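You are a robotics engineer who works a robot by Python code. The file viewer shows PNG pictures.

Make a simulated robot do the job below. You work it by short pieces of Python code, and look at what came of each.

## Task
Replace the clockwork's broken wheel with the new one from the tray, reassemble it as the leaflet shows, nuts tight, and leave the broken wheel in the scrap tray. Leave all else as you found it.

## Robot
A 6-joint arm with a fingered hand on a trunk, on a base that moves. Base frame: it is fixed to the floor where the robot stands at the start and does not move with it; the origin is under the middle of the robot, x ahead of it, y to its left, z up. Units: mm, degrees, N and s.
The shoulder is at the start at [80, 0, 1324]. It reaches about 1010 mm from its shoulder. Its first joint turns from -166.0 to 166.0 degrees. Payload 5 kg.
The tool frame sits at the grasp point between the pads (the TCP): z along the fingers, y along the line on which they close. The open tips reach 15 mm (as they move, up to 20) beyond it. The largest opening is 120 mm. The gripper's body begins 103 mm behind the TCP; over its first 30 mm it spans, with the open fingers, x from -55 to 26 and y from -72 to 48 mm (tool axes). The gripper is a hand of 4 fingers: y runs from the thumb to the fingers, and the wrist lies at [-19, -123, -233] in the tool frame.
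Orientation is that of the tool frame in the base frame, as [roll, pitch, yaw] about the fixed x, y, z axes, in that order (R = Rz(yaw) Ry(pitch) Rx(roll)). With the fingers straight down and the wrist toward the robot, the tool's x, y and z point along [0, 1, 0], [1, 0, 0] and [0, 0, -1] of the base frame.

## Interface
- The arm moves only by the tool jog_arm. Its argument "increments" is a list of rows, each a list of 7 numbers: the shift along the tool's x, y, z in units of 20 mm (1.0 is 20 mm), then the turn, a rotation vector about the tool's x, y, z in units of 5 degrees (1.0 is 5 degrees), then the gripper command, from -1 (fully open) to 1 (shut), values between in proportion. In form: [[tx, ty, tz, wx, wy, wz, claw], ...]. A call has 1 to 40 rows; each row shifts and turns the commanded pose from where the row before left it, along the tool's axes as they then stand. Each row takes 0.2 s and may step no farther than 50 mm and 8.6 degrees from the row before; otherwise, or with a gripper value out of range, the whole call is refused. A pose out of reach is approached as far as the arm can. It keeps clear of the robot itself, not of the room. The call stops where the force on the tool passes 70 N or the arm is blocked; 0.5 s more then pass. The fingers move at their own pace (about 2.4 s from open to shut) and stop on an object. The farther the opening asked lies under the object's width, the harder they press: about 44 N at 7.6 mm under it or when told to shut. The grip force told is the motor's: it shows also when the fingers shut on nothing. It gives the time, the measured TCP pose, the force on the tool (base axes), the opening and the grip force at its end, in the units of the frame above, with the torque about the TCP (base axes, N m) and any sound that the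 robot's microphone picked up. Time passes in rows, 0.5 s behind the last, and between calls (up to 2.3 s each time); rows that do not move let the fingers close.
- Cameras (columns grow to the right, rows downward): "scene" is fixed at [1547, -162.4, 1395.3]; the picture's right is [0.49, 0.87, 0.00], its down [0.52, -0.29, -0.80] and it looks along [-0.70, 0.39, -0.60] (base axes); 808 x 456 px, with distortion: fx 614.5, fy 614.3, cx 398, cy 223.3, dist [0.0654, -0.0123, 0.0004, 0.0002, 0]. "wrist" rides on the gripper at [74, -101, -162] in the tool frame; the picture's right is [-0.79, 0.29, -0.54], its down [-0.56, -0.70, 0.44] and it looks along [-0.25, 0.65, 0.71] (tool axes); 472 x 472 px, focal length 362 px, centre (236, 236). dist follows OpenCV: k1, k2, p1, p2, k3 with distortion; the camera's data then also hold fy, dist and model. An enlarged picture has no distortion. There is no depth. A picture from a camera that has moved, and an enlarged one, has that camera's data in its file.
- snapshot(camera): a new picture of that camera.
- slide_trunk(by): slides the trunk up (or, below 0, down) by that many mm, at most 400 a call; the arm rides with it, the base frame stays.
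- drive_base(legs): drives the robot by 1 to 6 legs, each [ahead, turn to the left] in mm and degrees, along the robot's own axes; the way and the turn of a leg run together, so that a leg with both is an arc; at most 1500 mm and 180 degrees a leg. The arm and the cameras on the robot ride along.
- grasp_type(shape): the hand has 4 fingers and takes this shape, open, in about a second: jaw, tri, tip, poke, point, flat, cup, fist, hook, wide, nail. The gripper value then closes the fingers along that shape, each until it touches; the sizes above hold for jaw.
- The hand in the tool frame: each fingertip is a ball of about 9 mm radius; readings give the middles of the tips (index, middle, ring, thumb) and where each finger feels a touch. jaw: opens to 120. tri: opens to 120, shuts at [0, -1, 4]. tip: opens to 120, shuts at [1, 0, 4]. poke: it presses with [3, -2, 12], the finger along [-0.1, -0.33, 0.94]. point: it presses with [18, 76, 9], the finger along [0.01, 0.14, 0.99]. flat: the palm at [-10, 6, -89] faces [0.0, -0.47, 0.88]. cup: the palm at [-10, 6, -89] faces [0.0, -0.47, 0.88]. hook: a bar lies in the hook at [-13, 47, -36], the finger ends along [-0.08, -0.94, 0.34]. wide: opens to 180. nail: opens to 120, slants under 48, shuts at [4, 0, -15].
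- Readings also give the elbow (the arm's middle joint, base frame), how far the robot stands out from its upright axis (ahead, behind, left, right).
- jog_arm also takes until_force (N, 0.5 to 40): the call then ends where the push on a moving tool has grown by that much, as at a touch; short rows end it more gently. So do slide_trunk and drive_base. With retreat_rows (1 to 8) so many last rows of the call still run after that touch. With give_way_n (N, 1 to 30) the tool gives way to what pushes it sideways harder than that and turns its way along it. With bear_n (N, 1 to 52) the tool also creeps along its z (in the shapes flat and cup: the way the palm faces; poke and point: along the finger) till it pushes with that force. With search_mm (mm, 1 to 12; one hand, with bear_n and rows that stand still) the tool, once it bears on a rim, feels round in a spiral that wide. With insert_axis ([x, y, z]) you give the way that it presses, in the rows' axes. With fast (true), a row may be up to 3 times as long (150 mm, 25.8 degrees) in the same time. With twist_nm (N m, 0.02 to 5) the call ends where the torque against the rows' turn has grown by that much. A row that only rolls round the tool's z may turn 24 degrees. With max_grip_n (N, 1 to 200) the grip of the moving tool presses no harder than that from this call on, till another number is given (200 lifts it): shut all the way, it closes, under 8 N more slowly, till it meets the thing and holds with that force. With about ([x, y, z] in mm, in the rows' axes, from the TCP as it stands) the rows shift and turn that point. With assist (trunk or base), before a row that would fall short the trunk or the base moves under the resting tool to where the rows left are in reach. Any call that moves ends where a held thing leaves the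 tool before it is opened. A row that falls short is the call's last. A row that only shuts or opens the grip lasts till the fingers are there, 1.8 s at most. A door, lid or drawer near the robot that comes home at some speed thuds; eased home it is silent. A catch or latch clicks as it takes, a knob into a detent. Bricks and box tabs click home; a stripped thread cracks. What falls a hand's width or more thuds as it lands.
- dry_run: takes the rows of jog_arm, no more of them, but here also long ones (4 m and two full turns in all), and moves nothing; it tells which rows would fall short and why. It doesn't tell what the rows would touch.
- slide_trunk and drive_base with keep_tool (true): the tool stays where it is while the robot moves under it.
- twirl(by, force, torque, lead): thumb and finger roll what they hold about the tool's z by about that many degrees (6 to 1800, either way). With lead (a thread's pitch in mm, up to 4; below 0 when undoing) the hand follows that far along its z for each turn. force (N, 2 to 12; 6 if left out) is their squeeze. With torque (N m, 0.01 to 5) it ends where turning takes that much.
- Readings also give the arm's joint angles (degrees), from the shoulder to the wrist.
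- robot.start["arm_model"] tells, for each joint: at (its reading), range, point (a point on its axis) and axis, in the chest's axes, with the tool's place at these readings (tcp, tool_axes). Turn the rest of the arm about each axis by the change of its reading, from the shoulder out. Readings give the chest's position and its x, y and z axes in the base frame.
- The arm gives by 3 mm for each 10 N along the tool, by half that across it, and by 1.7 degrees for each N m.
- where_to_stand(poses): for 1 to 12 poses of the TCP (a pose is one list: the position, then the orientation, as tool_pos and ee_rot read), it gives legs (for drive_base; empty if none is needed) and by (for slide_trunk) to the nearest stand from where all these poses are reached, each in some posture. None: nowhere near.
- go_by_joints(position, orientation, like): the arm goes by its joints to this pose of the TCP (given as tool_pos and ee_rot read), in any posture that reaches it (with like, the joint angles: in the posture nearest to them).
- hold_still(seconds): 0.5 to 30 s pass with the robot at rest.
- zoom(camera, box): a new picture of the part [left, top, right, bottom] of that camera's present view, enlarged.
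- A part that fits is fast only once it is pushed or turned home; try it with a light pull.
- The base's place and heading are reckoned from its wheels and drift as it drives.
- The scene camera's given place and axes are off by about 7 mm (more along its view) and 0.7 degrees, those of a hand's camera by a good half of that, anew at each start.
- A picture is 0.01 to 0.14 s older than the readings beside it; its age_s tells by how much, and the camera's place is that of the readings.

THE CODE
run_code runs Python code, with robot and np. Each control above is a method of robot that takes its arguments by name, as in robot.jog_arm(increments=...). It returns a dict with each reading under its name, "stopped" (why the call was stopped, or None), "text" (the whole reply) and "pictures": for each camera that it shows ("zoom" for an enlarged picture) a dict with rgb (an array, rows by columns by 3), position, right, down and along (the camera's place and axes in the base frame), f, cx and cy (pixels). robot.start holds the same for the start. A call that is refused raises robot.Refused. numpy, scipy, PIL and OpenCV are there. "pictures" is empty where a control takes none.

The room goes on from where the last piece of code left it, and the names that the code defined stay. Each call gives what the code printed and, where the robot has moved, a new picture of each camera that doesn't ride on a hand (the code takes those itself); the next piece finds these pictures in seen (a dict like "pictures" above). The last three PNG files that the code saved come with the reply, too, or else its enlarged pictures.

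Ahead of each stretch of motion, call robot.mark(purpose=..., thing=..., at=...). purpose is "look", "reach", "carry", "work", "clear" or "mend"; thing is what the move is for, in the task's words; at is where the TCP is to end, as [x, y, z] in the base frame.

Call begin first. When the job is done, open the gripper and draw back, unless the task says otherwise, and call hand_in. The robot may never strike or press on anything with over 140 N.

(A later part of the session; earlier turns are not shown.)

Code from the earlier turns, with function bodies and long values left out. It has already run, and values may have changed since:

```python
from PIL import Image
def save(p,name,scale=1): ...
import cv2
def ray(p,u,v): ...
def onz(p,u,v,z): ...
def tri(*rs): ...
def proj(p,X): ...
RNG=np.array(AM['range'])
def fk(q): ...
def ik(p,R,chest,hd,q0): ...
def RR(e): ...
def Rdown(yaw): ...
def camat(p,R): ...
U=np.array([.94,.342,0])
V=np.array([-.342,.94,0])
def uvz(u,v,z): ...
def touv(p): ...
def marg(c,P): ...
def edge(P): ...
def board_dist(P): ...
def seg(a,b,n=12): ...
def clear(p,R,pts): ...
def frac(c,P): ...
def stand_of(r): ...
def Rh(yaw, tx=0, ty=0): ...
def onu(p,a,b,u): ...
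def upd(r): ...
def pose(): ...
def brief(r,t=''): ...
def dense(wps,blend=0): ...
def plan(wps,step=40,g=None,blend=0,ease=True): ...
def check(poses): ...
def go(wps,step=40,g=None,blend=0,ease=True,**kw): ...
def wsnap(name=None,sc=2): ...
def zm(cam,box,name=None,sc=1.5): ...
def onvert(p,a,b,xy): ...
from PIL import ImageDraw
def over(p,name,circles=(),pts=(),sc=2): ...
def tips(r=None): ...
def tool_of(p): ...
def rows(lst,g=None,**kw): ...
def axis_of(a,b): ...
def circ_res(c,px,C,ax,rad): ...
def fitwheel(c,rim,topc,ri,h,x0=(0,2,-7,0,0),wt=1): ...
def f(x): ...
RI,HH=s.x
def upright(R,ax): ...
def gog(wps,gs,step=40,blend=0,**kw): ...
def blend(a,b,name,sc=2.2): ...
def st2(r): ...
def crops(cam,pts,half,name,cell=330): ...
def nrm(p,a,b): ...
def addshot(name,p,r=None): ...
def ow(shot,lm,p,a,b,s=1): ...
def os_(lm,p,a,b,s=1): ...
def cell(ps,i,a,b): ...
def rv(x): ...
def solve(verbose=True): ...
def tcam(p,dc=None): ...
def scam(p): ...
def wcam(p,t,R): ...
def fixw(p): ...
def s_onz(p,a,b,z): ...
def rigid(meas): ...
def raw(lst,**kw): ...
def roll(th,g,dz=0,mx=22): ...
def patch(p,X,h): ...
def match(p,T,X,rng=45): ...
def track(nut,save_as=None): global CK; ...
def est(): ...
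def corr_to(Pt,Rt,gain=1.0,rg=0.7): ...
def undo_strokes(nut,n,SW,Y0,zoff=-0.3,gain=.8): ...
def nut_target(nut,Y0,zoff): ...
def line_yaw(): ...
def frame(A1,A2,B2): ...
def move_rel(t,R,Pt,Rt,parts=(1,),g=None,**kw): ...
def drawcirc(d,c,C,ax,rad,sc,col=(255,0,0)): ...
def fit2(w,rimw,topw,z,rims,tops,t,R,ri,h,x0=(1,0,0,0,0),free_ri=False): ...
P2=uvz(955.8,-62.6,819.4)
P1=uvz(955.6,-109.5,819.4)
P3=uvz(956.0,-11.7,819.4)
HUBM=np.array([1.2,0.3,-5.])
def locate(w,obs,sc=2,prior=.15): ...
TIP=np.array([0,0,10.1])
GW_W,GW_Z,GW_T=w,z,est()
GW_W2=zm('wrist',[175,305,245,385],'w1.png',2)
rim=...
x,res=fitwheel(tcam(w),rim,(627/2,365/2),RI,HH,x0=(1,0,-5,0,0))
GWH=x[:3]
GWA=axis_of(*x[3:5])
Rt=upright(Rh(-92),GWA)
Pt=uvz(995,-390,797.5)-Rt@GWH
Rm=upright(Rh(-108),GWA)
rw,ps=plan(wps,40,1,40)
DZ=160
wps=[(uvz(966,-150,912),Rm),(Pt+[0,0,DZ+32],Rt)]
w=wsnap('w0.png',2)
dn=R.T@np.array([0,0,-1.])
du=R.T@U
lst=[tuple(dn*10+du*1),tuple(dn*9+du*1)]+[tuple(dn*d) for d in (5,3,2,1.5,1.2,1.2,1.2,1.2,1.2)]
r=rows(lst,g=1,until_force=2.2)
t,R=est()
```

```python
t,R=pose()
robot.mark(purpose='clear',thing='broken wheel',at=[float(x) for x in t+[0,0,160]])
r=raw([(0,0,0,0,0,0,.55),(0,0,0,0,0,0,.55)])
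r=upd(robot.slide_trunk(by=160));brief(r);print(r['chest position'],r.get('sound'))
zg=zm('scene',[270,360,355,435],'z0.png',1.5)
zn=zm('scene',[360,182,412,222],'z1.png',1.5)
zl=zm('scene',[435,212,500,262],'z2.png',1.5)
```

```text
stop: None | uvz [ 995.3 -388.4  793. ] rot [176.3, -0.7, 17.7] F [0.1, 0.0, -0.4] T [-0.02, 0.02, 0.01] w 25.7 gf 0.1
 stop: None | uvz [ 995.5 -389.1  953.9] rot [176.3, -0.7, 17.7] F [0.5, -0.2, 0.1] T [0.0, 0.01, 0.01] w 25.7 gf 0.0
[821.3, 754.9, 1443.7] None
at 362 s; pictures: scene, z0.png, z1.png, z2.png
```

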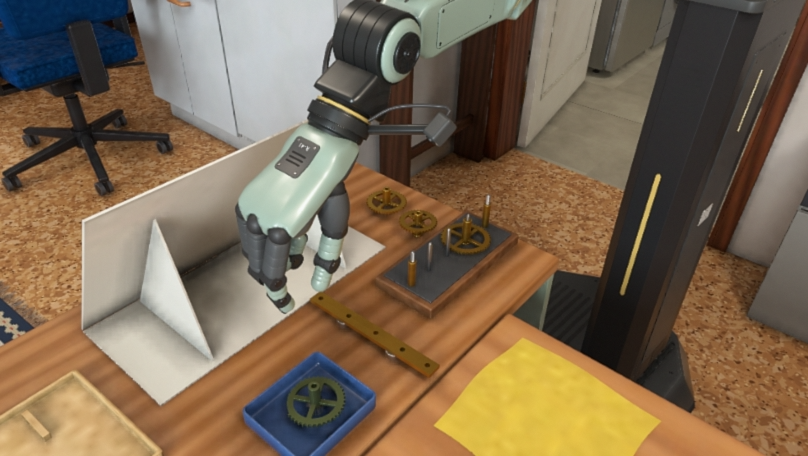

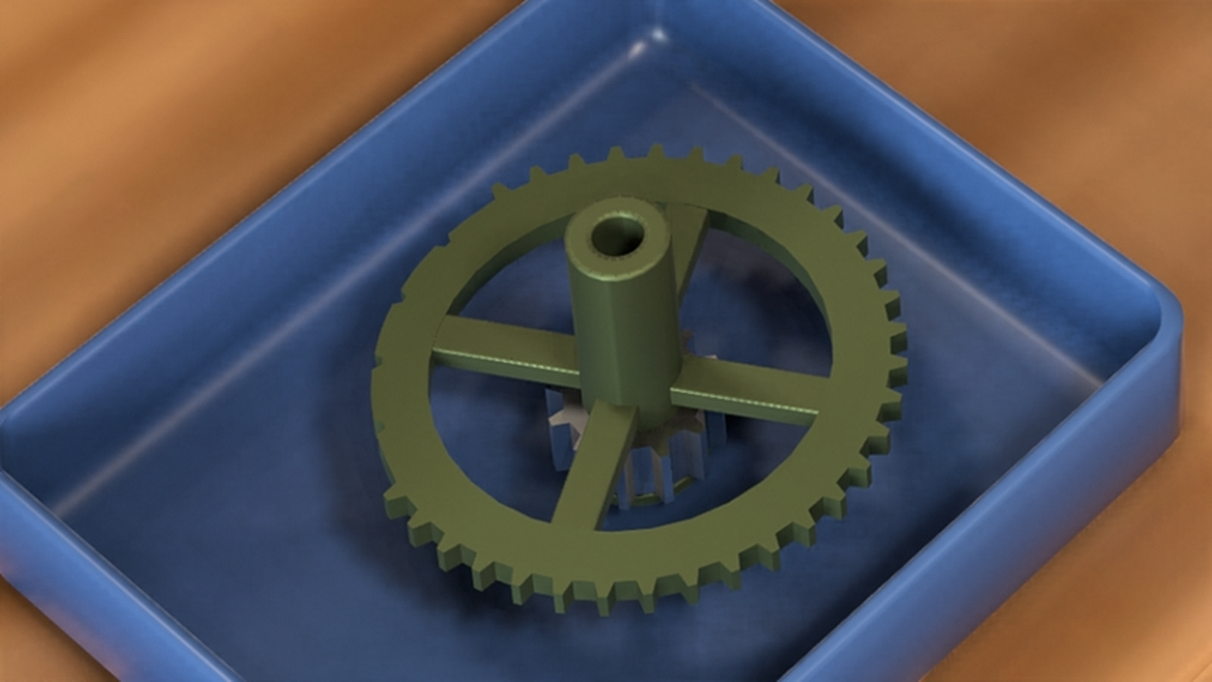

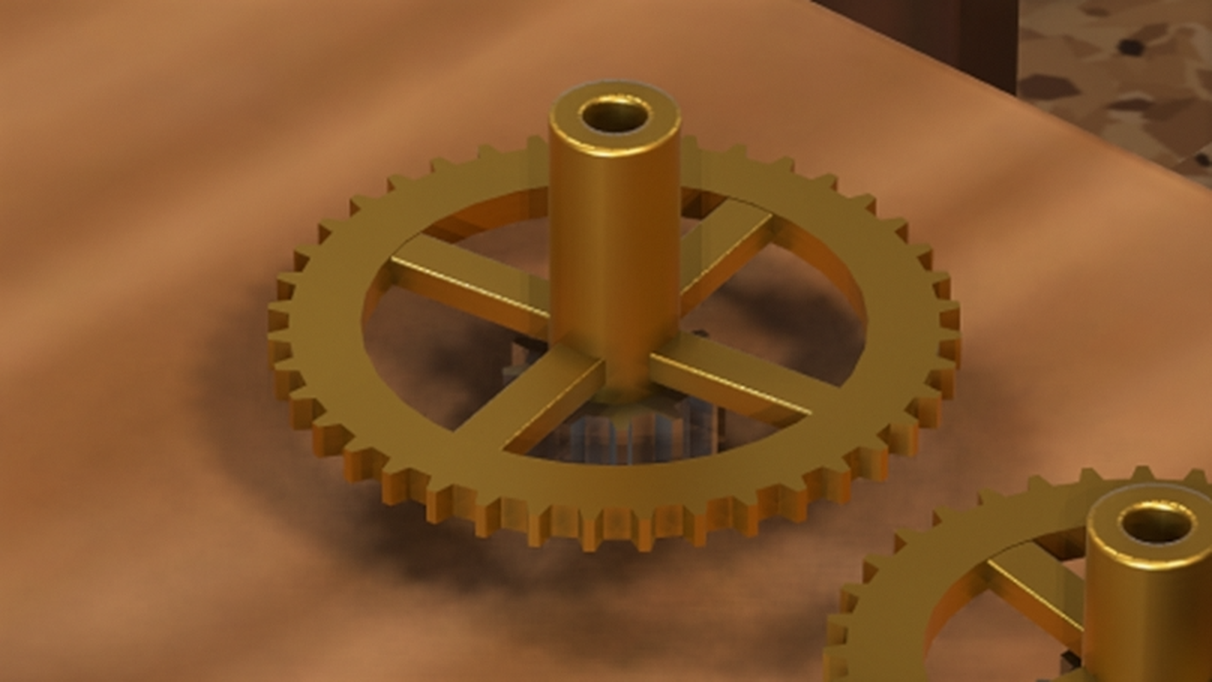

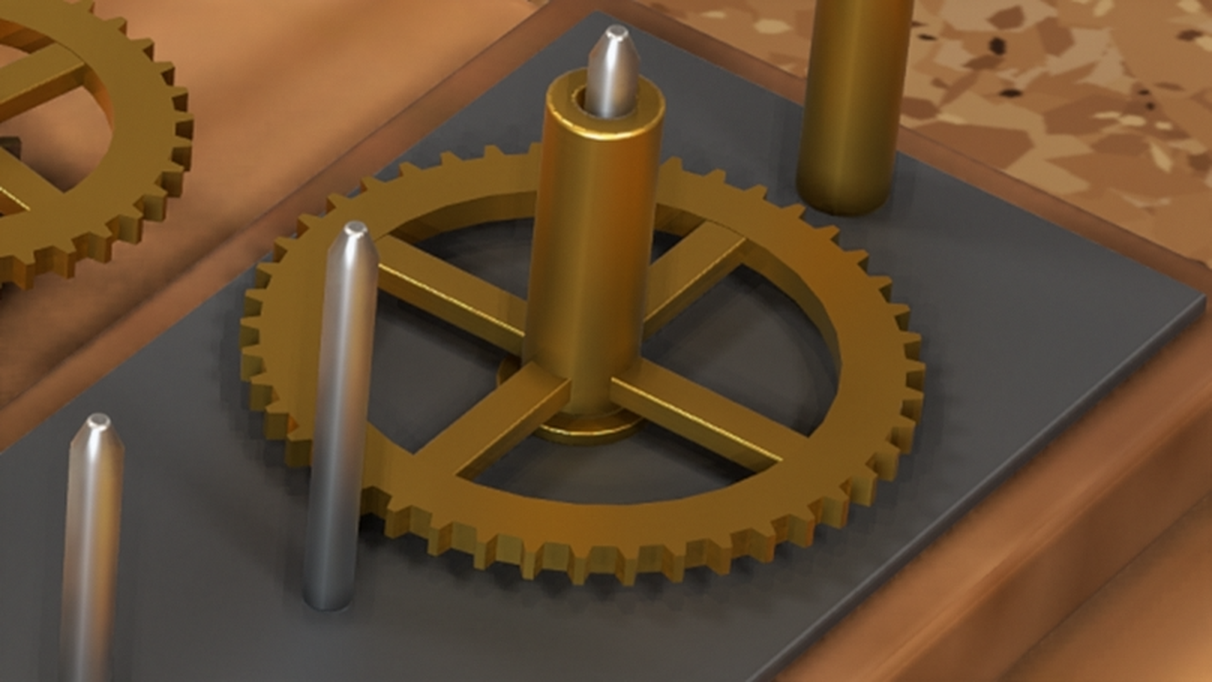

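```python
def ortho(c,C,half=48,n=480,ex=None,ey=None):
    ex=U if ex is None else ex;ey=V if ey is None else ey
    g=np.linspace(-half,half,n);A,B=np.meshgrid(g,-g)
    X=C+A[...,None]*ex+B[...,None]*ey;q=X-np.array(c['position'])
    x=q@c['right']/(q@c['along'])*c['f']+c['cx'];y=q@c['down']/(q@c['along'])*c['f']+c['cy']
    return cv2.remap(c['rgb'],(x-.5).astype('f4'),(y-.5).astype('f4'),cv2.INTER_CUBIC)
def ring(c,C,rad,n=1440,ex=None,ey=None):
    ex=U if ex is None else ex;ey=V if ey is None else ey
    a=np.arange(n)*2*np.pi/n;X=C+rad*(np.cos(a)[:,None]*ex+np.sin(a)[:,None]*ey);q=X-np.array(c['position'])
    x=q@c['right']/(q@c['along'])*c['f']+c['cx'];y=q@c['down']/(q@c['along'])*c['f']+c['cy']
    return cv2.remap(c['rgb'],(x-.5).astype('f4')[None],(y-.5).astype('f4')[None],cv2.INTER_LINEAR)[0].astype(float)
NEW=s_onz(zn,615/1.5,116/1.5,793.4);GRN=s_onz(zg,618/1.5,236/1.5,796.6);print(touv(NEW),touv(GRN))
ims=[ortho(scam(zg),GRN-[0,0,HH]),ortho(scam(zn),NEW-[0,0,HH]),ortho(scam(zl),P3-[0,0,37.5]),
     ortho(scam(zg),GRN-[0,0,HH+7],18),ortho(scam(GW_Z),P2-[0,0,HH]),ortho(wcam(GW_W,*GW_T),P2-[0,0,HH])]
Image.fromarray(np.vstack([np.hstack(ims[:3]),np.hstack(ims[3:])])).save('o.png')
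```

```text
[774.6  -1.  793.4] [ 996.1 -387.9  796.6]
at 362 s; pictures: o.png
```

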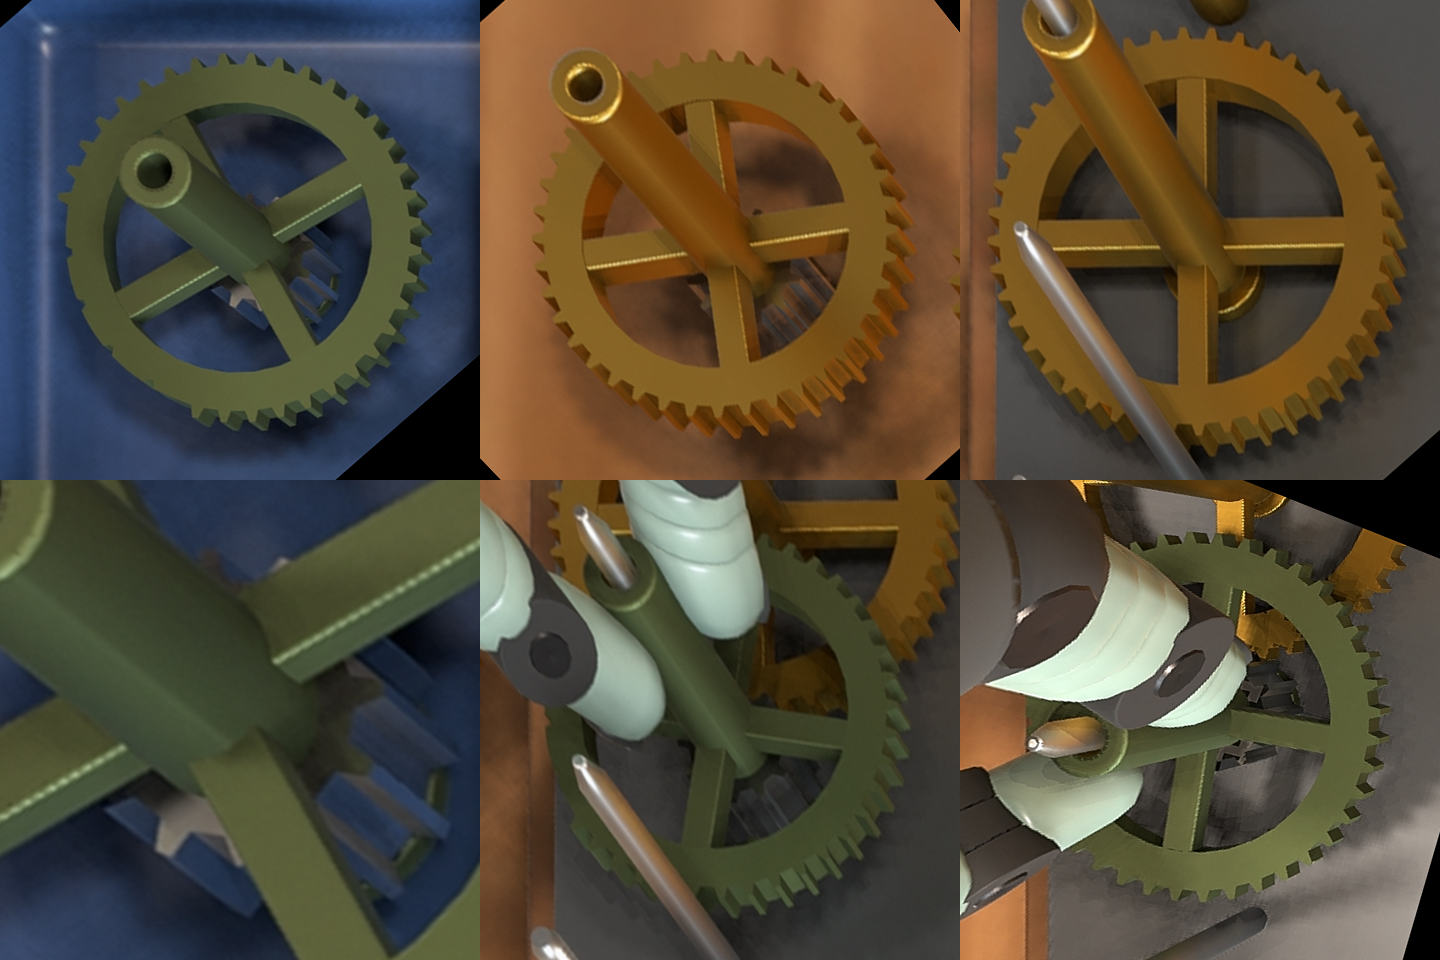

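```python
def teeth(c,C,rad,a0,a1,Ns=range(34,52),ch=lambda x:x[:,1]-x[:,2]):
    p=ch(ring(c,C,rad));a=np.arange(1440)/4;m=((a-a0)%360)<((a1-a0)%360);p=p[m]-p[m].mean();a=np.radians(a[m])
    o=[(abs((p*np.exp(-1j*N*a)).mean()),N,(-np.degrees(np.angle((p*np.exp(-1j*N*a)).mean()))/N)%(360/N)) for N in Ns]
    o.sort(reverse=True);return [(round(x,1),N,round(ph,2)) for x,N,ph in o[:3]]
for rad in (35,35.5,36): print('new',rad,teeth(scam(zn),NEW-[0,0,HH],rad,150,260),teeth(scam(zn),NEW-[0,0,HH],rad,30,110))
for rad in (39,39.5,40): print('large',rad,teeth(scam(zl),P3-[0,0,37.5],rad,40,200))
def polar(c,C,r0,r1,n=60): return np.array([ring(c,C,r) for r in np.linspace(r1,r0,n)]).astype('u1')
ims=[polar(scam(zn),NEW-[0,0,HH],18,40,110),polar(scam(zl),P3-[0,0,37.5],22,44,110),polar(scam(zg),GRN-[0,0,HH],18,40,110),polar(scam(zg),GRN-[0,0,HH+6],6,16,110),polar(scam(zg),GRN-[0,0,HH+7.5],6,16,110),polar(wcam(GW_W,*GW_T),P2-[0,0,HH],18,40,110),polar(wcam(GW_W2,*GW_T),P2-[0,0,HH+6.5],6,16,110)]
im=Image.fromarray(np.vstack(ims));d=ImageDraw.Draw(im)
for a in range(0,360,30): d.line([a*4,0,a*4,im.height],fill=(0,255,255));d.text((a*4+2,2),str(a),fill=(255,255,255))
im.save('o.png')
for yaw in (-90,-100,-110,-120,-135,-150):
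    R=Rh(yaw,-3.5);print(yaw,end=' ');check([(NEW-R@HUBM+[0,0,h],R) for h in (90,40,0)])
```

```text
new 35 [(np.float64(3.7), 40, np.float64(8.2)), (np.float64(3.4), 41, np.float64(4.63)), (np.float64(3.4), 39, np.float64(2.7))] [(np.float64(1.2), 42, np.float64(5.48)), (np.float64(1.2), 38, np.float64(1.63)), (np.float64(1.2), 41, np.float64(4.53))]
new 35.5 [(np.float64(4.5), 40, np.float64(8.31)), (np.float64(4.1), 41, np.float64(4.4)), (np.float64(3.9), 39, np.float64(3.12))] [(np.float64(2.4), 41, np.float64(4.65)), (np.float64(2.3), 42, np.float64(5.93)), (np.float64(2.2), 40, np.float64(3.38))]
new 36 [(np.float64(4.5), 40, np.float64(8.47)), (np.float64(4.1), 41, np.float64(4.3)), (np.float64(3.9), 39, np.float64(3.54))] [(np.float64(3.4), 41, np.float64(4.61)), (np.float64(3.2), 40, np.float64(3.04)), (np.float64(3.1), 42, np.float64(6.16))]
large 39 [(np.float64(1.0), 41, np.float64(2.71)), (np.float64(0.9), 42, np.float64(4.14)), (np.float64(0.9), 46, np.float64(7.62))]
large 39.5 [(np.float64(1.7), 46, np.float64(7.71)), (np.float64(1.5), 47, np.float64(1.27)), (np.float64(1.4), 45, np.float64(6.41))]
large 40 [(np.float64(3.6), 46, np.float64(7.81)), (np.float64(3.2), 45, np.float64(6.15)), (np.float64(3.1), 43, np.float64(3.85))]
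-90 err,clear,elbow,wrist [(0, 22, 110, -73), (0, 25, 102, -65), (0, 27, 96, -59)]
-100 err,clear,elbow,wrist [(0, 24, 112, -69), (0, 27, 104, -61), (0, 30, 98, -55)]
-110 err,clear,elbow,wrist [(0, 27, 113, -67), (0, 30, 106, -59), (0, 33, 99, -52)]
-120 err,clear,elbow,wrist [(0, 30, 114, -67), (0, 32, 106, -59), (0, 35, 99, -52)]
-135 err,clear,elbow,wrist [(0, 33, 113, -72), (0, 35, 105, -64), (0, 38, 98, -58)]
-150 err,clear,elbow,wrist [(0, 35, 110, -80), (0, 37, 103, -72), (0, 41, 96, -67)]
at 362 s; pictures: o.png
```

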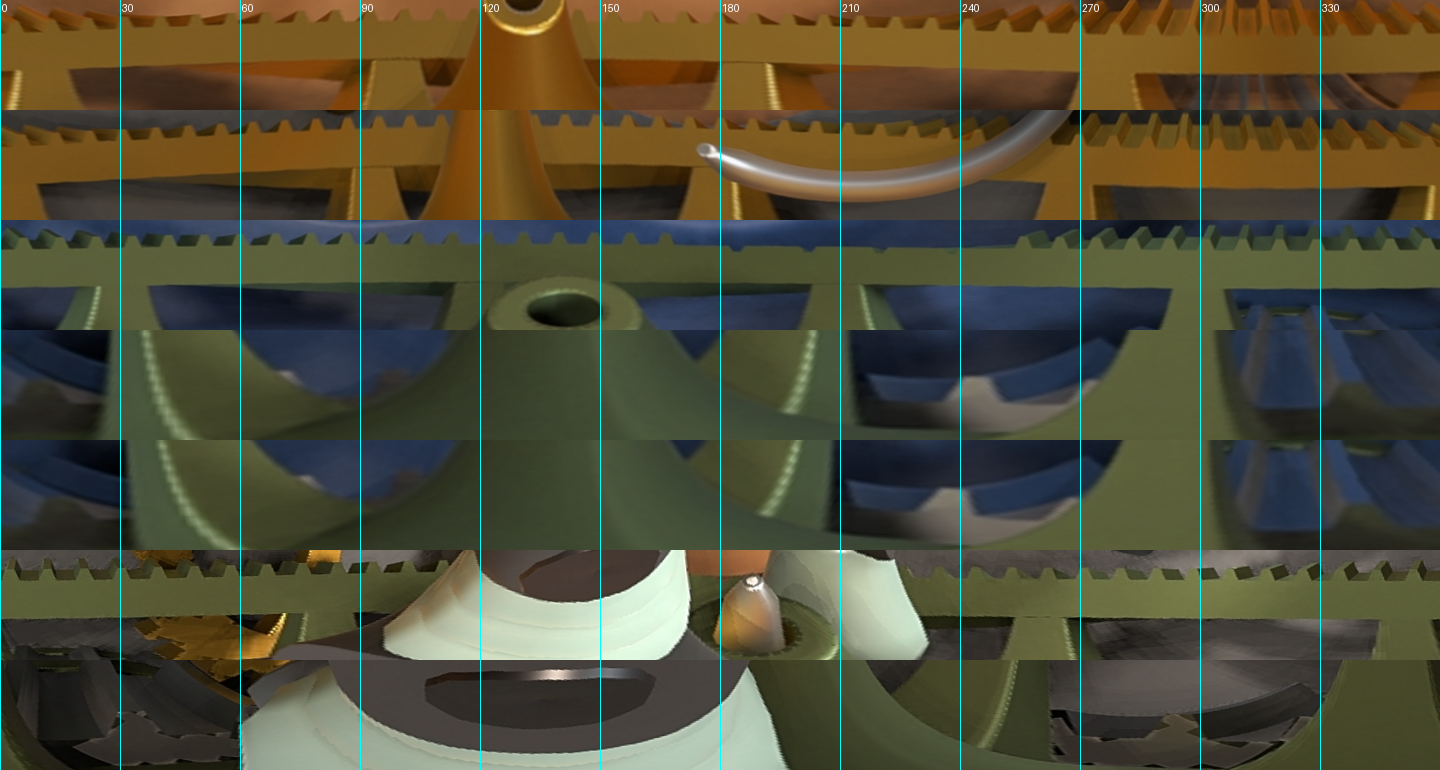

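```python
Rg=Rh(-125,-3.5);HUBM=np.array([1.0,0.6,-5.]);Pg=NEW-Rg@HUBM
wps=[(uvz(940,-90,890),Rh(-112,-3.5)),(uvz(850,5,865),Rg),(Pg+[0,0,55],Rg),(Pg+[0,0,28],Rg)]
rw,ps=plan(wps,45,.55,45);check(ps);print(robot.dry_run(increments=rw)['text'])
print([np.round(touv(p)) for p,_ in ps])
```

```text
err,clear,elbow,wrist [(0, 99, 46, -52), (0, 91, 60, -59), (0, 84, 71, -63), (0, 77, 80, -66), (0, 69, 88, -69), (0, 62, 95, -70), (0, 56, 101, -71), (0, 45, 106, -72), (0, 34, 110, -72), (0, 34, 112, -71), (0, 41, 113, -69), (0, 38, 112, -65), (0, 34, 107, -61), (0, 34, 104, -58)]
every row is in reach
fingertips at the last pose, as now bent (base frame): [[721.0, 241.0, 813.0], [717.0, 275.0, 871.0], [697.0, 285.0, 882.0], [732.0, 287.0, 811.0]]
[array([ 992., -369.,  950.]), array([ 985., -329.,  941.]), array([ 977., -289.,  933.]), array([ 970., -249.,  924.]), array([ 962., -209.,  915.]), array([ 955., -169.,  907.]), array([ 948., -129.,  898.]), array([934., -91., 890.]), array([910., -58., 882.]), array([882., -28., 874.]), array([849.,  -5., 865.]), array([810.,   2., 853.]), array([775.,  -0., 833.]), array([774.,  -0., 816.])]
at 362 s; pictures: scene
```

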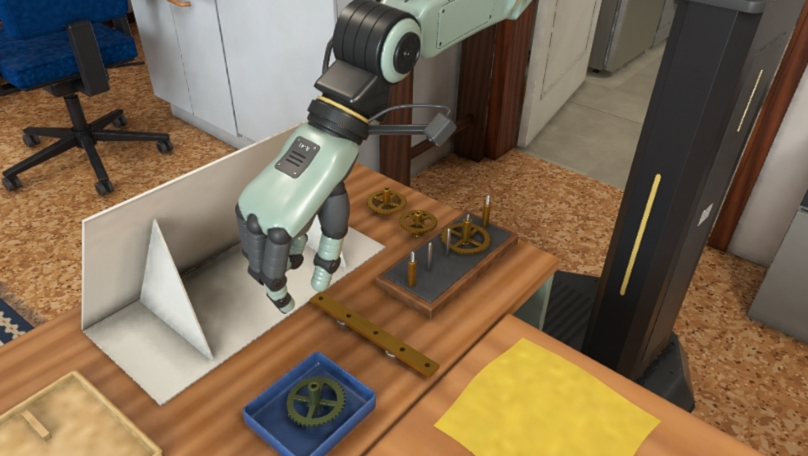

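```python
robot.mark(purpose='reach',thing='new wheel',at=[float(x) for x in Pg])
r=go(wps,45,.55,45)
w=zm('wrist',[110,260,300,450],'w0.png',2);z=zm('scene',[345,160,435,235],'z0.png',1.5)
t,R=est();print(touv(t),'hub in tool',R.T@(NEW-t),proj(wcam(w,t,R),NEW)*2)
```

```text
stop: None | uvz [771.4   1.5 814.5] rot [176.7, 0.1, -14.8] F [-0.4, 0.2, 0.7] T [0.01, -0.02, 0.0] w 25.7 gf 0.2
[772.    1.3 815.3] hub in tool [ 3.5 -0.9 21.9] [518.4 338.7]
at 365 s; pictures: scene, w0.png, z0.png
```

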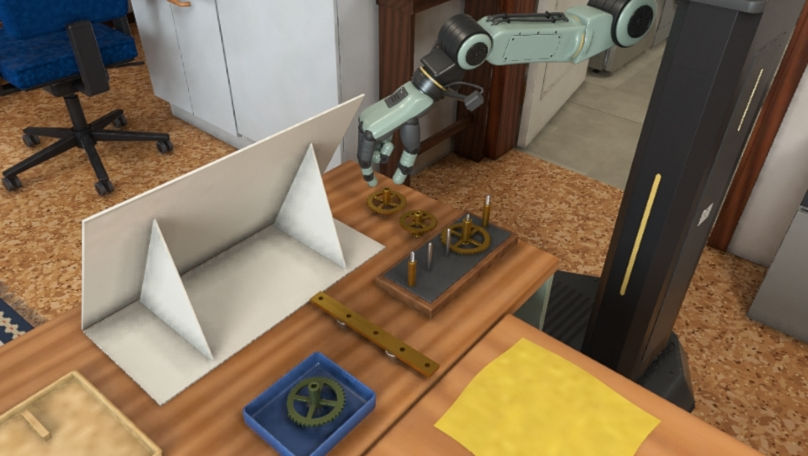

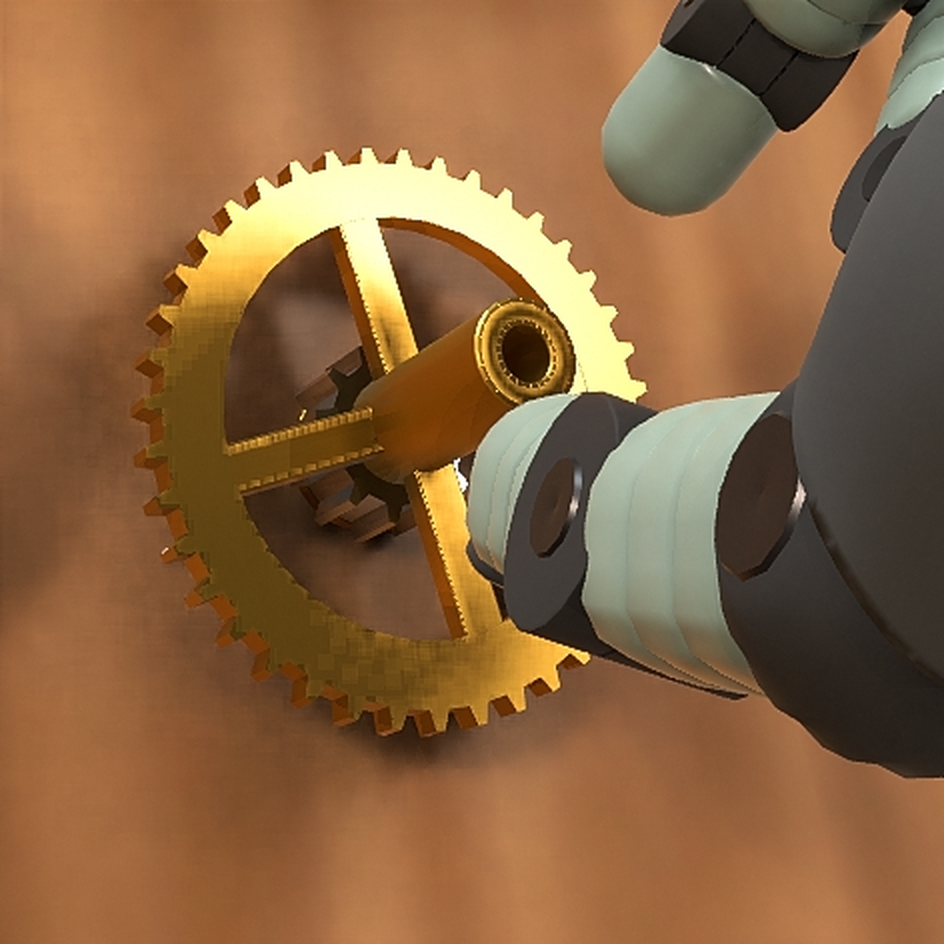

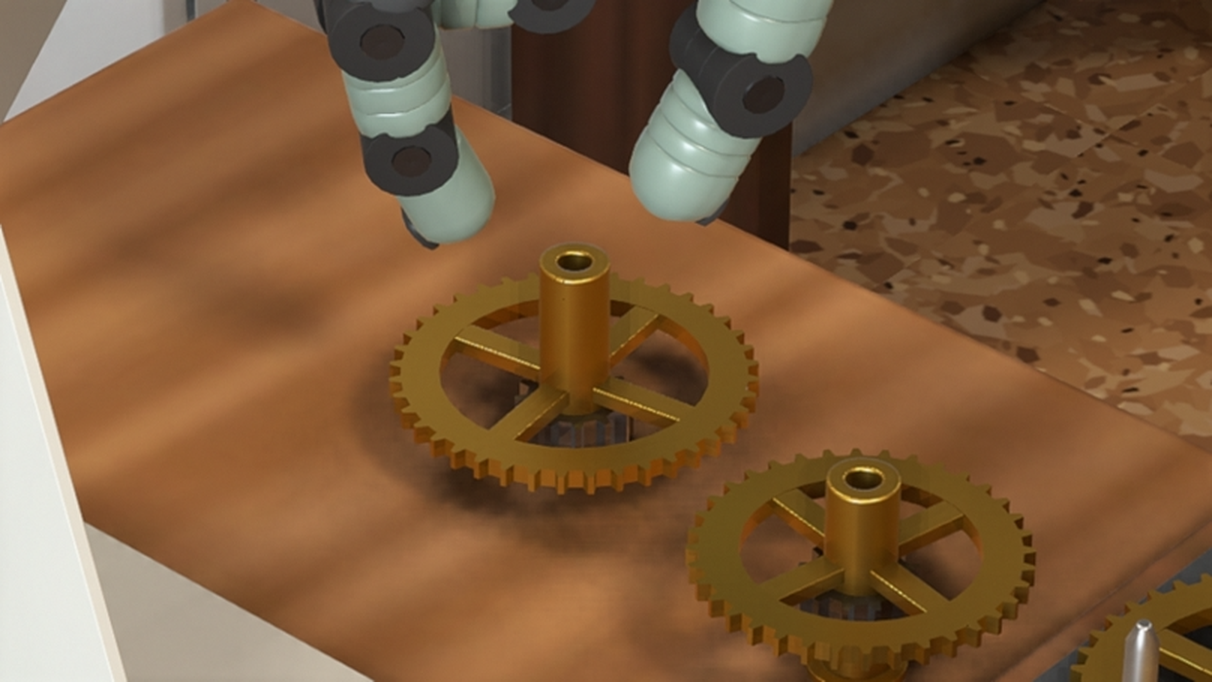

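```python
t,R=locate(w,[(NEW,(525,352))])
NW_W,NW_T=w,(t,R);NW_W2=zm('wrist',[160,320,225,385])
print('hub in tool',R.T@(NEW-t))
lst=move_rel(t,R,Pg,Rg,parts=([.7,.7,.3],[.3,.3,.3],[0,0,.24],[0,0,.16]),g=.55)
r=raw(lst,until_force=4)
t,R=est();h=R.T@(NEW-t);print('hub in tool',h,r.get('touch'))
if not r['stopped'] and abs(h[0]-1)<1.8 and abs(h[1]-.6)<1.8:
    r=raw([(0,0,0,0,0,0,1),(0,0,0,0,0,0,1),(0,0,0,0,0,0,1)],max_grip_n=10)
    print(r.get('touch'),r['fingertips'],r.get('mean force'))
w=zm('wrist',[130,250,300,420],'w0.png',2);z=zm('scene',[345,160,435,235],'z0.png',1.5)
c=wcam(NW_W2,*NW_T)
Image.fromarray(np.hstack([ortho(c,NEW-[0,0,HH+k],20) for k in (0,5,7)])).save('o.png')
```

```text
locate [ 0.5 -1.6  0.1] [-0.  0.  0.] res [ 0. -0.  0.]
hub in tool [ 2.1 -2.  21.9]
 stop: None | uvz [772.3  -1.5 789.5] rot [176.7, 0.1, -14.8] F [0.4, -0.3, -0.2] T [0.04, -0.01, 0.0] w 25.7 gf 0.0
hub in tool [ 0.8 -1.  -4.4] None
 stop: None | uvz [773.    0.3 788.4] rot [176.7, 0.1, -14.8] F [0.0, 0.3, -0.2] T [0.0, 0.02, 0.04] w 8.5 gf 8.8
[[1.6, 6.5, 5.0], None, None, [1.7, -8.4, 3.5]] [[2.9, 11.9, 6.1], [-10.5, -4.1, -68.0], [-34.2, -7.1, -75.4], [-0.1, -16.1, 3.0]] [-0.04, 0.13, 0.06]
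at 368 s; pictures: scene, w0.png, z0.png, o.png
```

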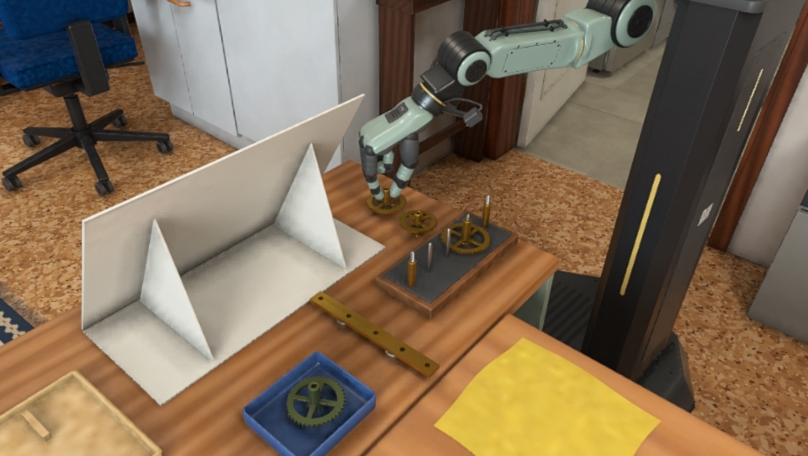

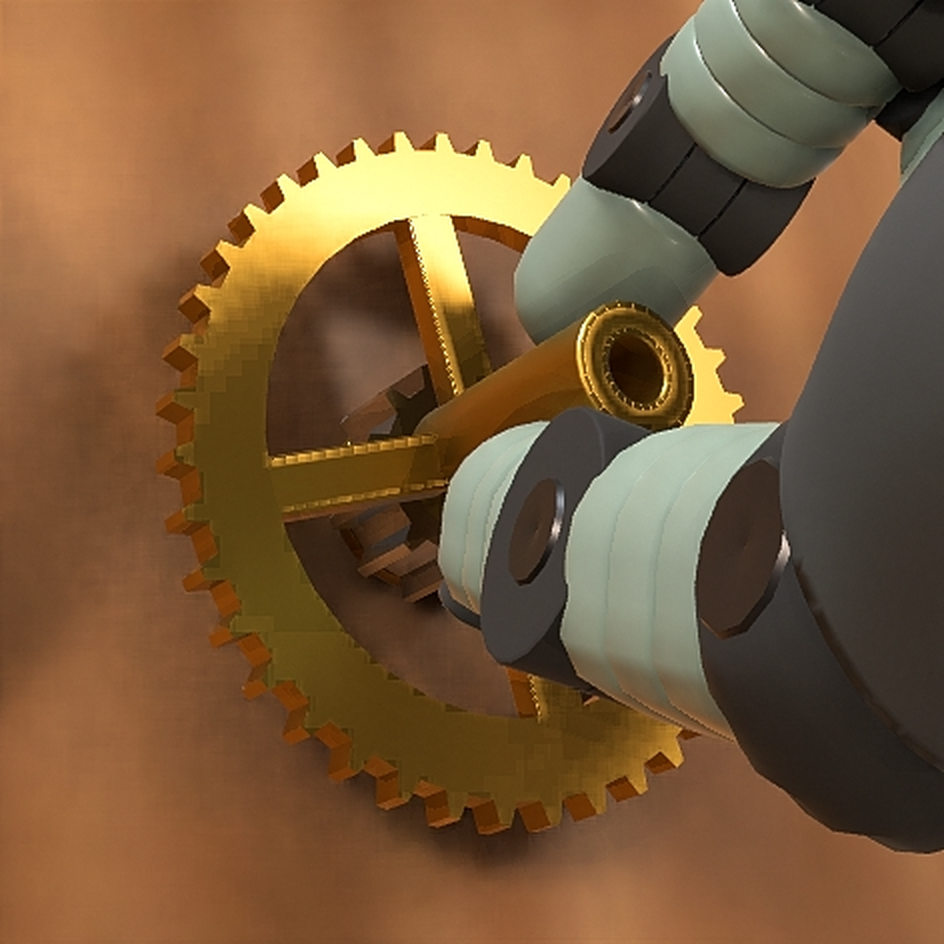

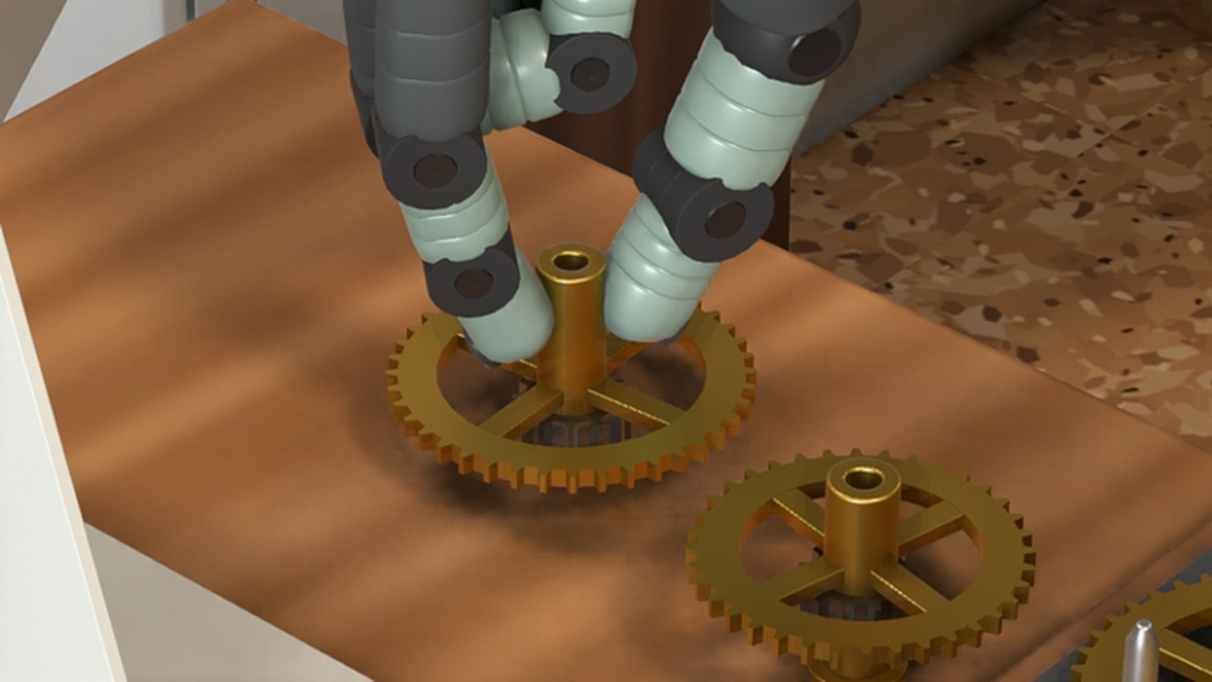

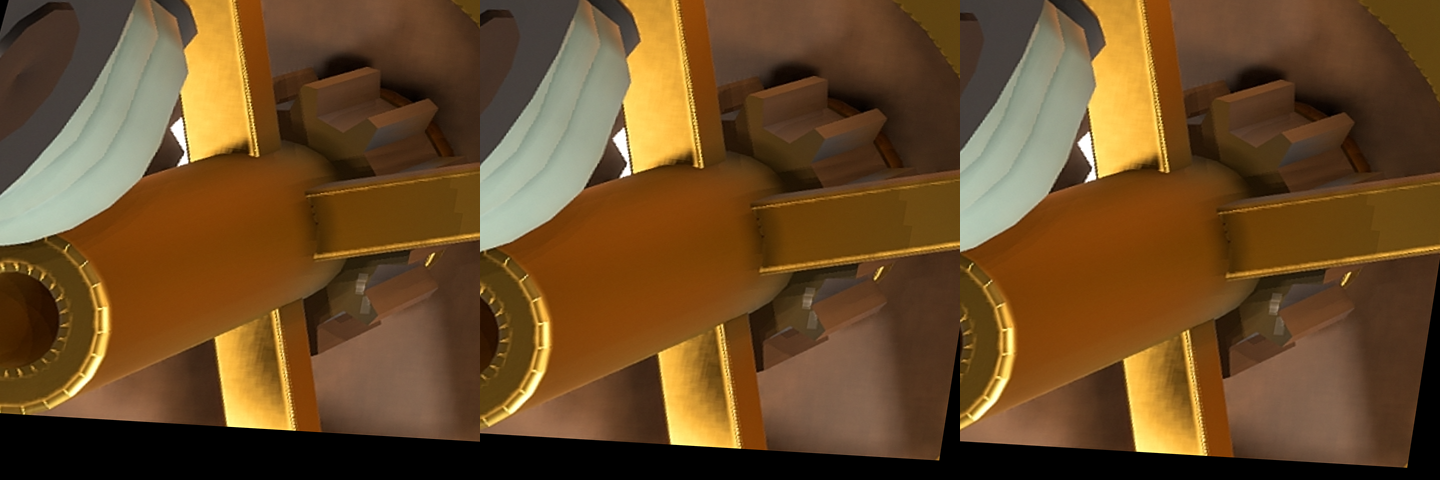

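```python
t0,R0=pose();R2=Rh(-135,-3.5)
Pa=P2+[0,0,10+44.5+11]-R2@np.array([1,0,-4.])
robot.mark(purpose='carry',thing='new wheel',at=[float(x) for x in P2-R2@np.array([1,0,-4.])])
wps=[(t0+[0,0,70],R0),(uvz(870,-15,890),Rh(-130,-3.5)),(Pa+[0,0,4],R2),(Pa,R2)]
rw,ps=plan(wps,30,1,30);check(ps);print([np.round(touv(p)) for p,_ in ps])
r=go(wps,30,1,30);print(r.get('touch'))
w=zm('wrist',[130,250,300,420],'w0.png',2);z=zm('scene',[410,190,490,262],'z0.png',1.5)
```

```text
err,clear,elbow,wrist [(0, 35, 102, -56), (0, 33, 107, -61), (0, 31, 111, -66), (0, 29, 113, -70), (0, 30, 114, -73), (0, 34, 114, -77), (0, 41, 113, -80), (0, 54, 109, -82), (0, 72, 106, -84), (0, 79, 104, -84)]
[array([773.,   0., 803.]), array([773.,   0., 833.]), array([786.,  -2., 859.]), array([812.,  -6., 871.]), array([840., -10., 880.]), array([868., -17., 887.]), array([895., -29., 888.]), array([921., -43., 887.]), array([947., -58., 885.]), array([955., -62., 881.])]
 stop: None | uvz [956.6 -64.7 879.5] rot [175.9, -0.1, -25.0] F [0.8, 0.3, -1.0] T [0.0, 0.03, 0.02] w 8.6 gf 9.5
[[0.2, 6.7, 5.7], None, None, [2.1, -7.1, 4.0]]
at 371 s; pictures: scene, w0.png, z0.png
```

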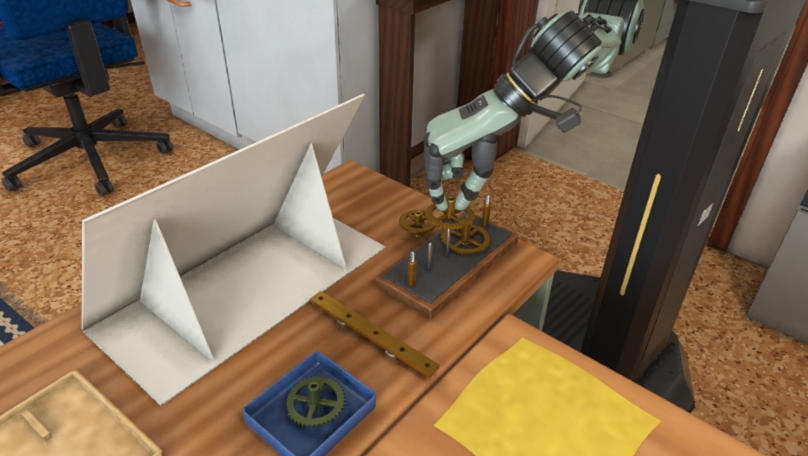

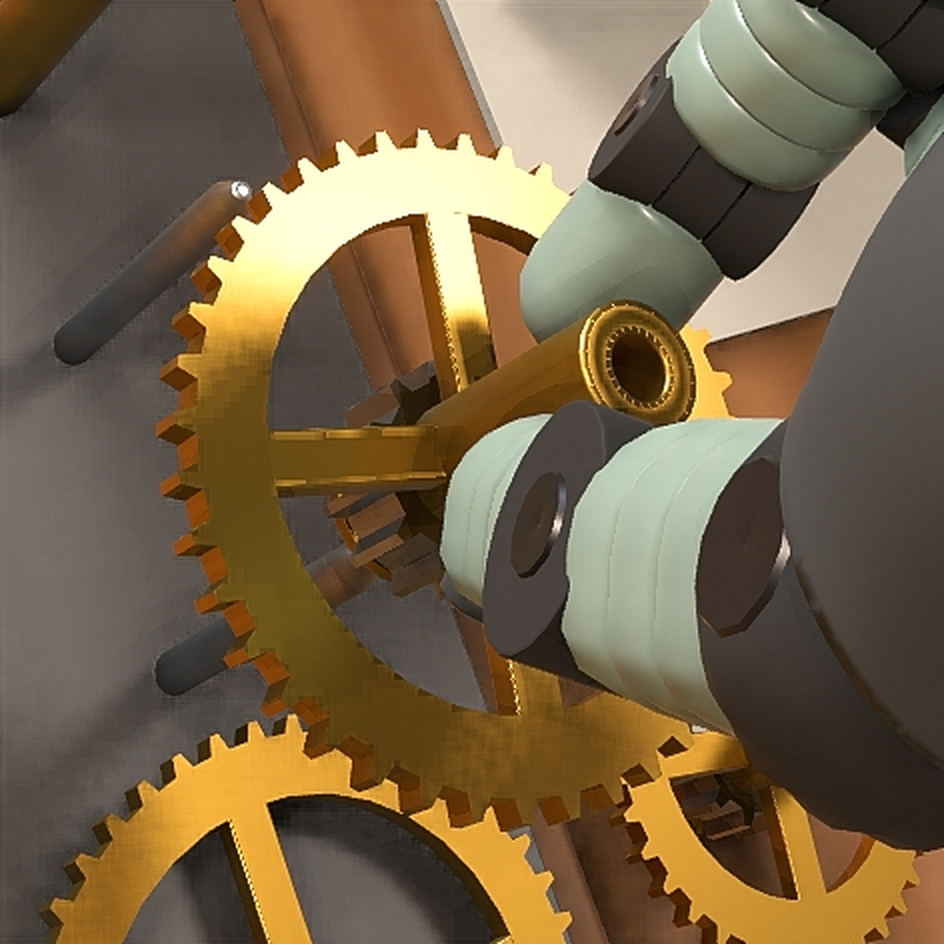

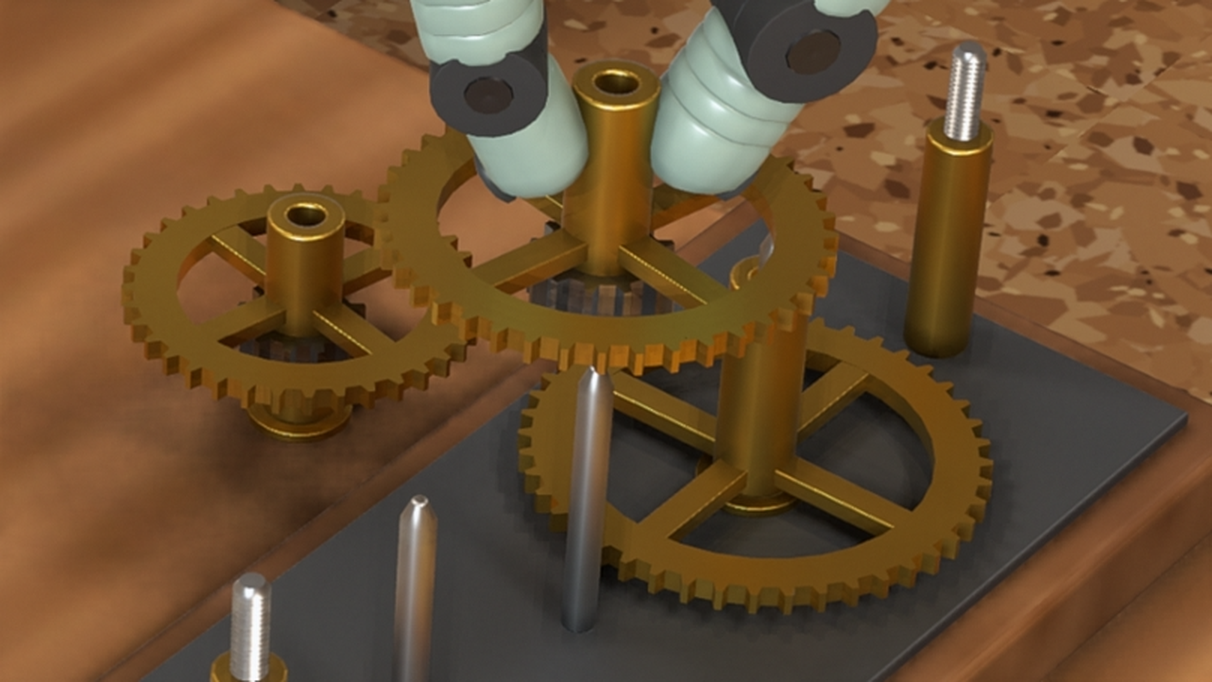

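```python
wf=zm('wrist',[100,220,340,460],'w1.png',2)
rim=np.array([(425,212),(370,230),(315,270),(280,335),(267,410),(277,497),(305,567),(350,635),(410,685),(470,710),(515,716),(470,214),(530,236)])/2
rims=np.array([(438,222),(445,250),(470,278),(520,305),(580,317),(640,318),(700,305),(745,280),(770,250),(772,225)])/1.5
t,R=locate(w,[(P1+TIP,(240,189))])
print('p1',touv(s_onz(z,420/1.5,499/1.5,829.5)))
x1,res=fitwheel(tcam(w),rim,(637/2,364/2),RI,HH,x0=(1,0,-5,0,0));print(np.round(x1,2),res)
for fr in (False,True):
    x,res=fit2(w,rim,(637/2,364/2),z,rims,(616/1.5,83/1.5),t,R,RI,HH,x0=(1,0,-5,0,0),free_ri=fr);print(np.round(x,2),np.round(res,1))
    ax=axis_of(*x[3:5]);T=t+x[5:8]+R@x[:3];print('axis world',np.round(touv(R@ax)*57.3,1),'top',touv(T),'foot',touv(T+44*R@ax),'pin',touv(P2))
```

```text
locate [-0.5 -0.6  0.5] [-0.  0.  0.] res [0. 0. 0.]
p1 [ 955.4 -109.1  829.5]
[-0.8  1.8 -3.5  0.8 -4. ] [ 0.2 -0.1  0.1 -0.1 -0.2 -0.1 -0.2  0.1  0.2  0.1  0.1  0.2 -0.2  0.
  0.3 -0.2]
[-0.6  1.7 -3.6  0.5 -4.  -1.8  3.   0.7 -0.  -0. ] [ 0.3 -0.1  0.1 -0.1 -0.2 -0.2 -0.2  0.1  0.2  0.1  0.1  0.2 -0.1  0.1
  0.3 -0.1 -0.9 -0.1  0.2  0.4 -0.3 -0.5 -0.7 -0.7 -0.2 -0.3 -0.5 -1.1
 -0.4 -0.5  0.8  0.2 -0.3 -0.2]
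axis world [  0.3  -0.5 -57.3] top [954.3 -62.3 885.3] foot [954.5 -62.7 841.3] pin [956.3 -62.6 819.4]
[ 0.8 -0.1 -6.4  0.5 -4.3 -0.7 -0.6  0.1 -0.5 -0.9] [ 0.3 -0.1  0.1 -0.1 -0.2 -0.1 -0.1  0.2  0.2  0.1  0.1  0.2 -0.1  0.
  0.1 -0.1 -0.4  0.2  0.5  0.6 -0.  -0.2 -0.4 -0.4  0.  -0.1  0.3 -0.1
 -0.5 -0.2 -0.2  0.  -0.  -0. ]
axis world [  0.6  -0.3 -57.3] top [956.6 -65.7 887.3] foot [957.  -65.9 843.3] pin [956.3 -62.6 819.4]
at 371 s; pictures: w1.png
```

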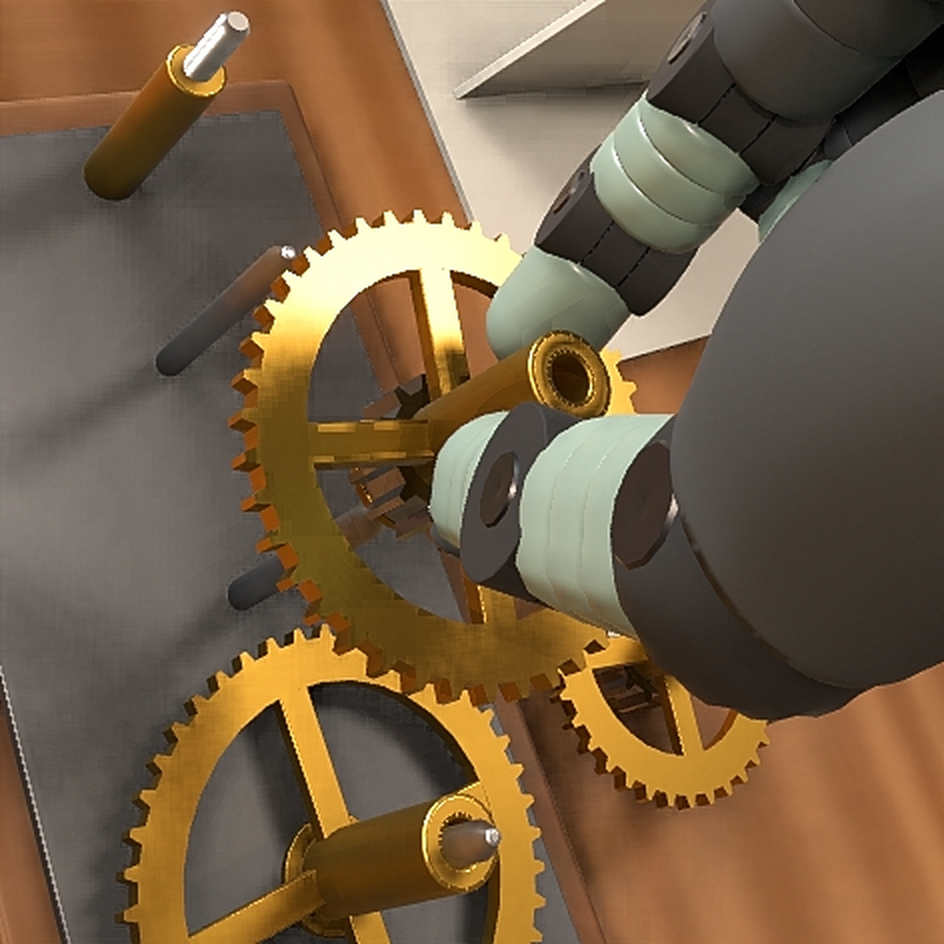

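```python
zp=zm('scene',[400,225,480,275],'z0.png',1.5)
print(np.linalg.norm(U),np.linalg.norm(V))
def fix(X): return X/ [np.linalg.norm(U)**2,np.linalg.norm(U)**2,1]
P1,P2,P3=[fix(uvz(*q)) for q in ((955.5,-109.4,819.4),(955.8,-62.6,819.4),(956.0,-11.7,819.4))];SA=fix(uvz(955.2,-151.3,838.5))
t,R=locate(wf,[(P1+TIP,(287,252)),(P3+TIP,(493,836)),(SA,(236,22))],prior=.1)
T,e=tri(ray(wcam(w,t,R),637/2,364/2),ray(scam(z),616/1.5,83/1.5));print(touv(T),e,'tool',R.T@(T-t))
x,res=fit2(w,rim,(637/2,364/2),z,rims,(616/1.5,83/1.5),t,R,RI,HH,x0=(1,0,-5,0,0),free_ri=True);print(np.round(x,2))
ax=axis_of(*x[3:5]);T=t+x[5:8]+R@x[:3];print('axis world',np.round(touv(R@ax)*57.3,1),'top',touv(T),'foot',touv(T+44*R@ax),'pin',touv(P2))
c=wcam(w,t+x[5:8],R)
Image.fromarray(np.hstack([ortho(c,T+R@ax*26.2,42),ortho(c,T+R@ax*32,20),ortho(wcam(wf,t,R),P3-[0,0,36],48)])).save('o.png')
```

```text
1.000281960249209 1.000281960249209
locate [-1.3 -0.6  0.4] [-0.  0.  0.] res [-0.   0.2 -0.1 -0.1 -0.2  0.   0.2 -0.   0. ]
[956.7 -65.4 887.2] [0.0, 0.0] tool [ 0.9 -0.1 -6.4]
[ 0.9 -0.1 -6.5  0.5 -4.4 -0.2 -0.3 -0.1 -0.5 -0.9]
axis world [  0.5  -0.3 -57.3] top [956.4 -65.6 887.2] foot [956.9 -65.8 843.2] pin [955.8 -62.6 819.4]
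at 371 s; pictures: z0.png, o.png
```

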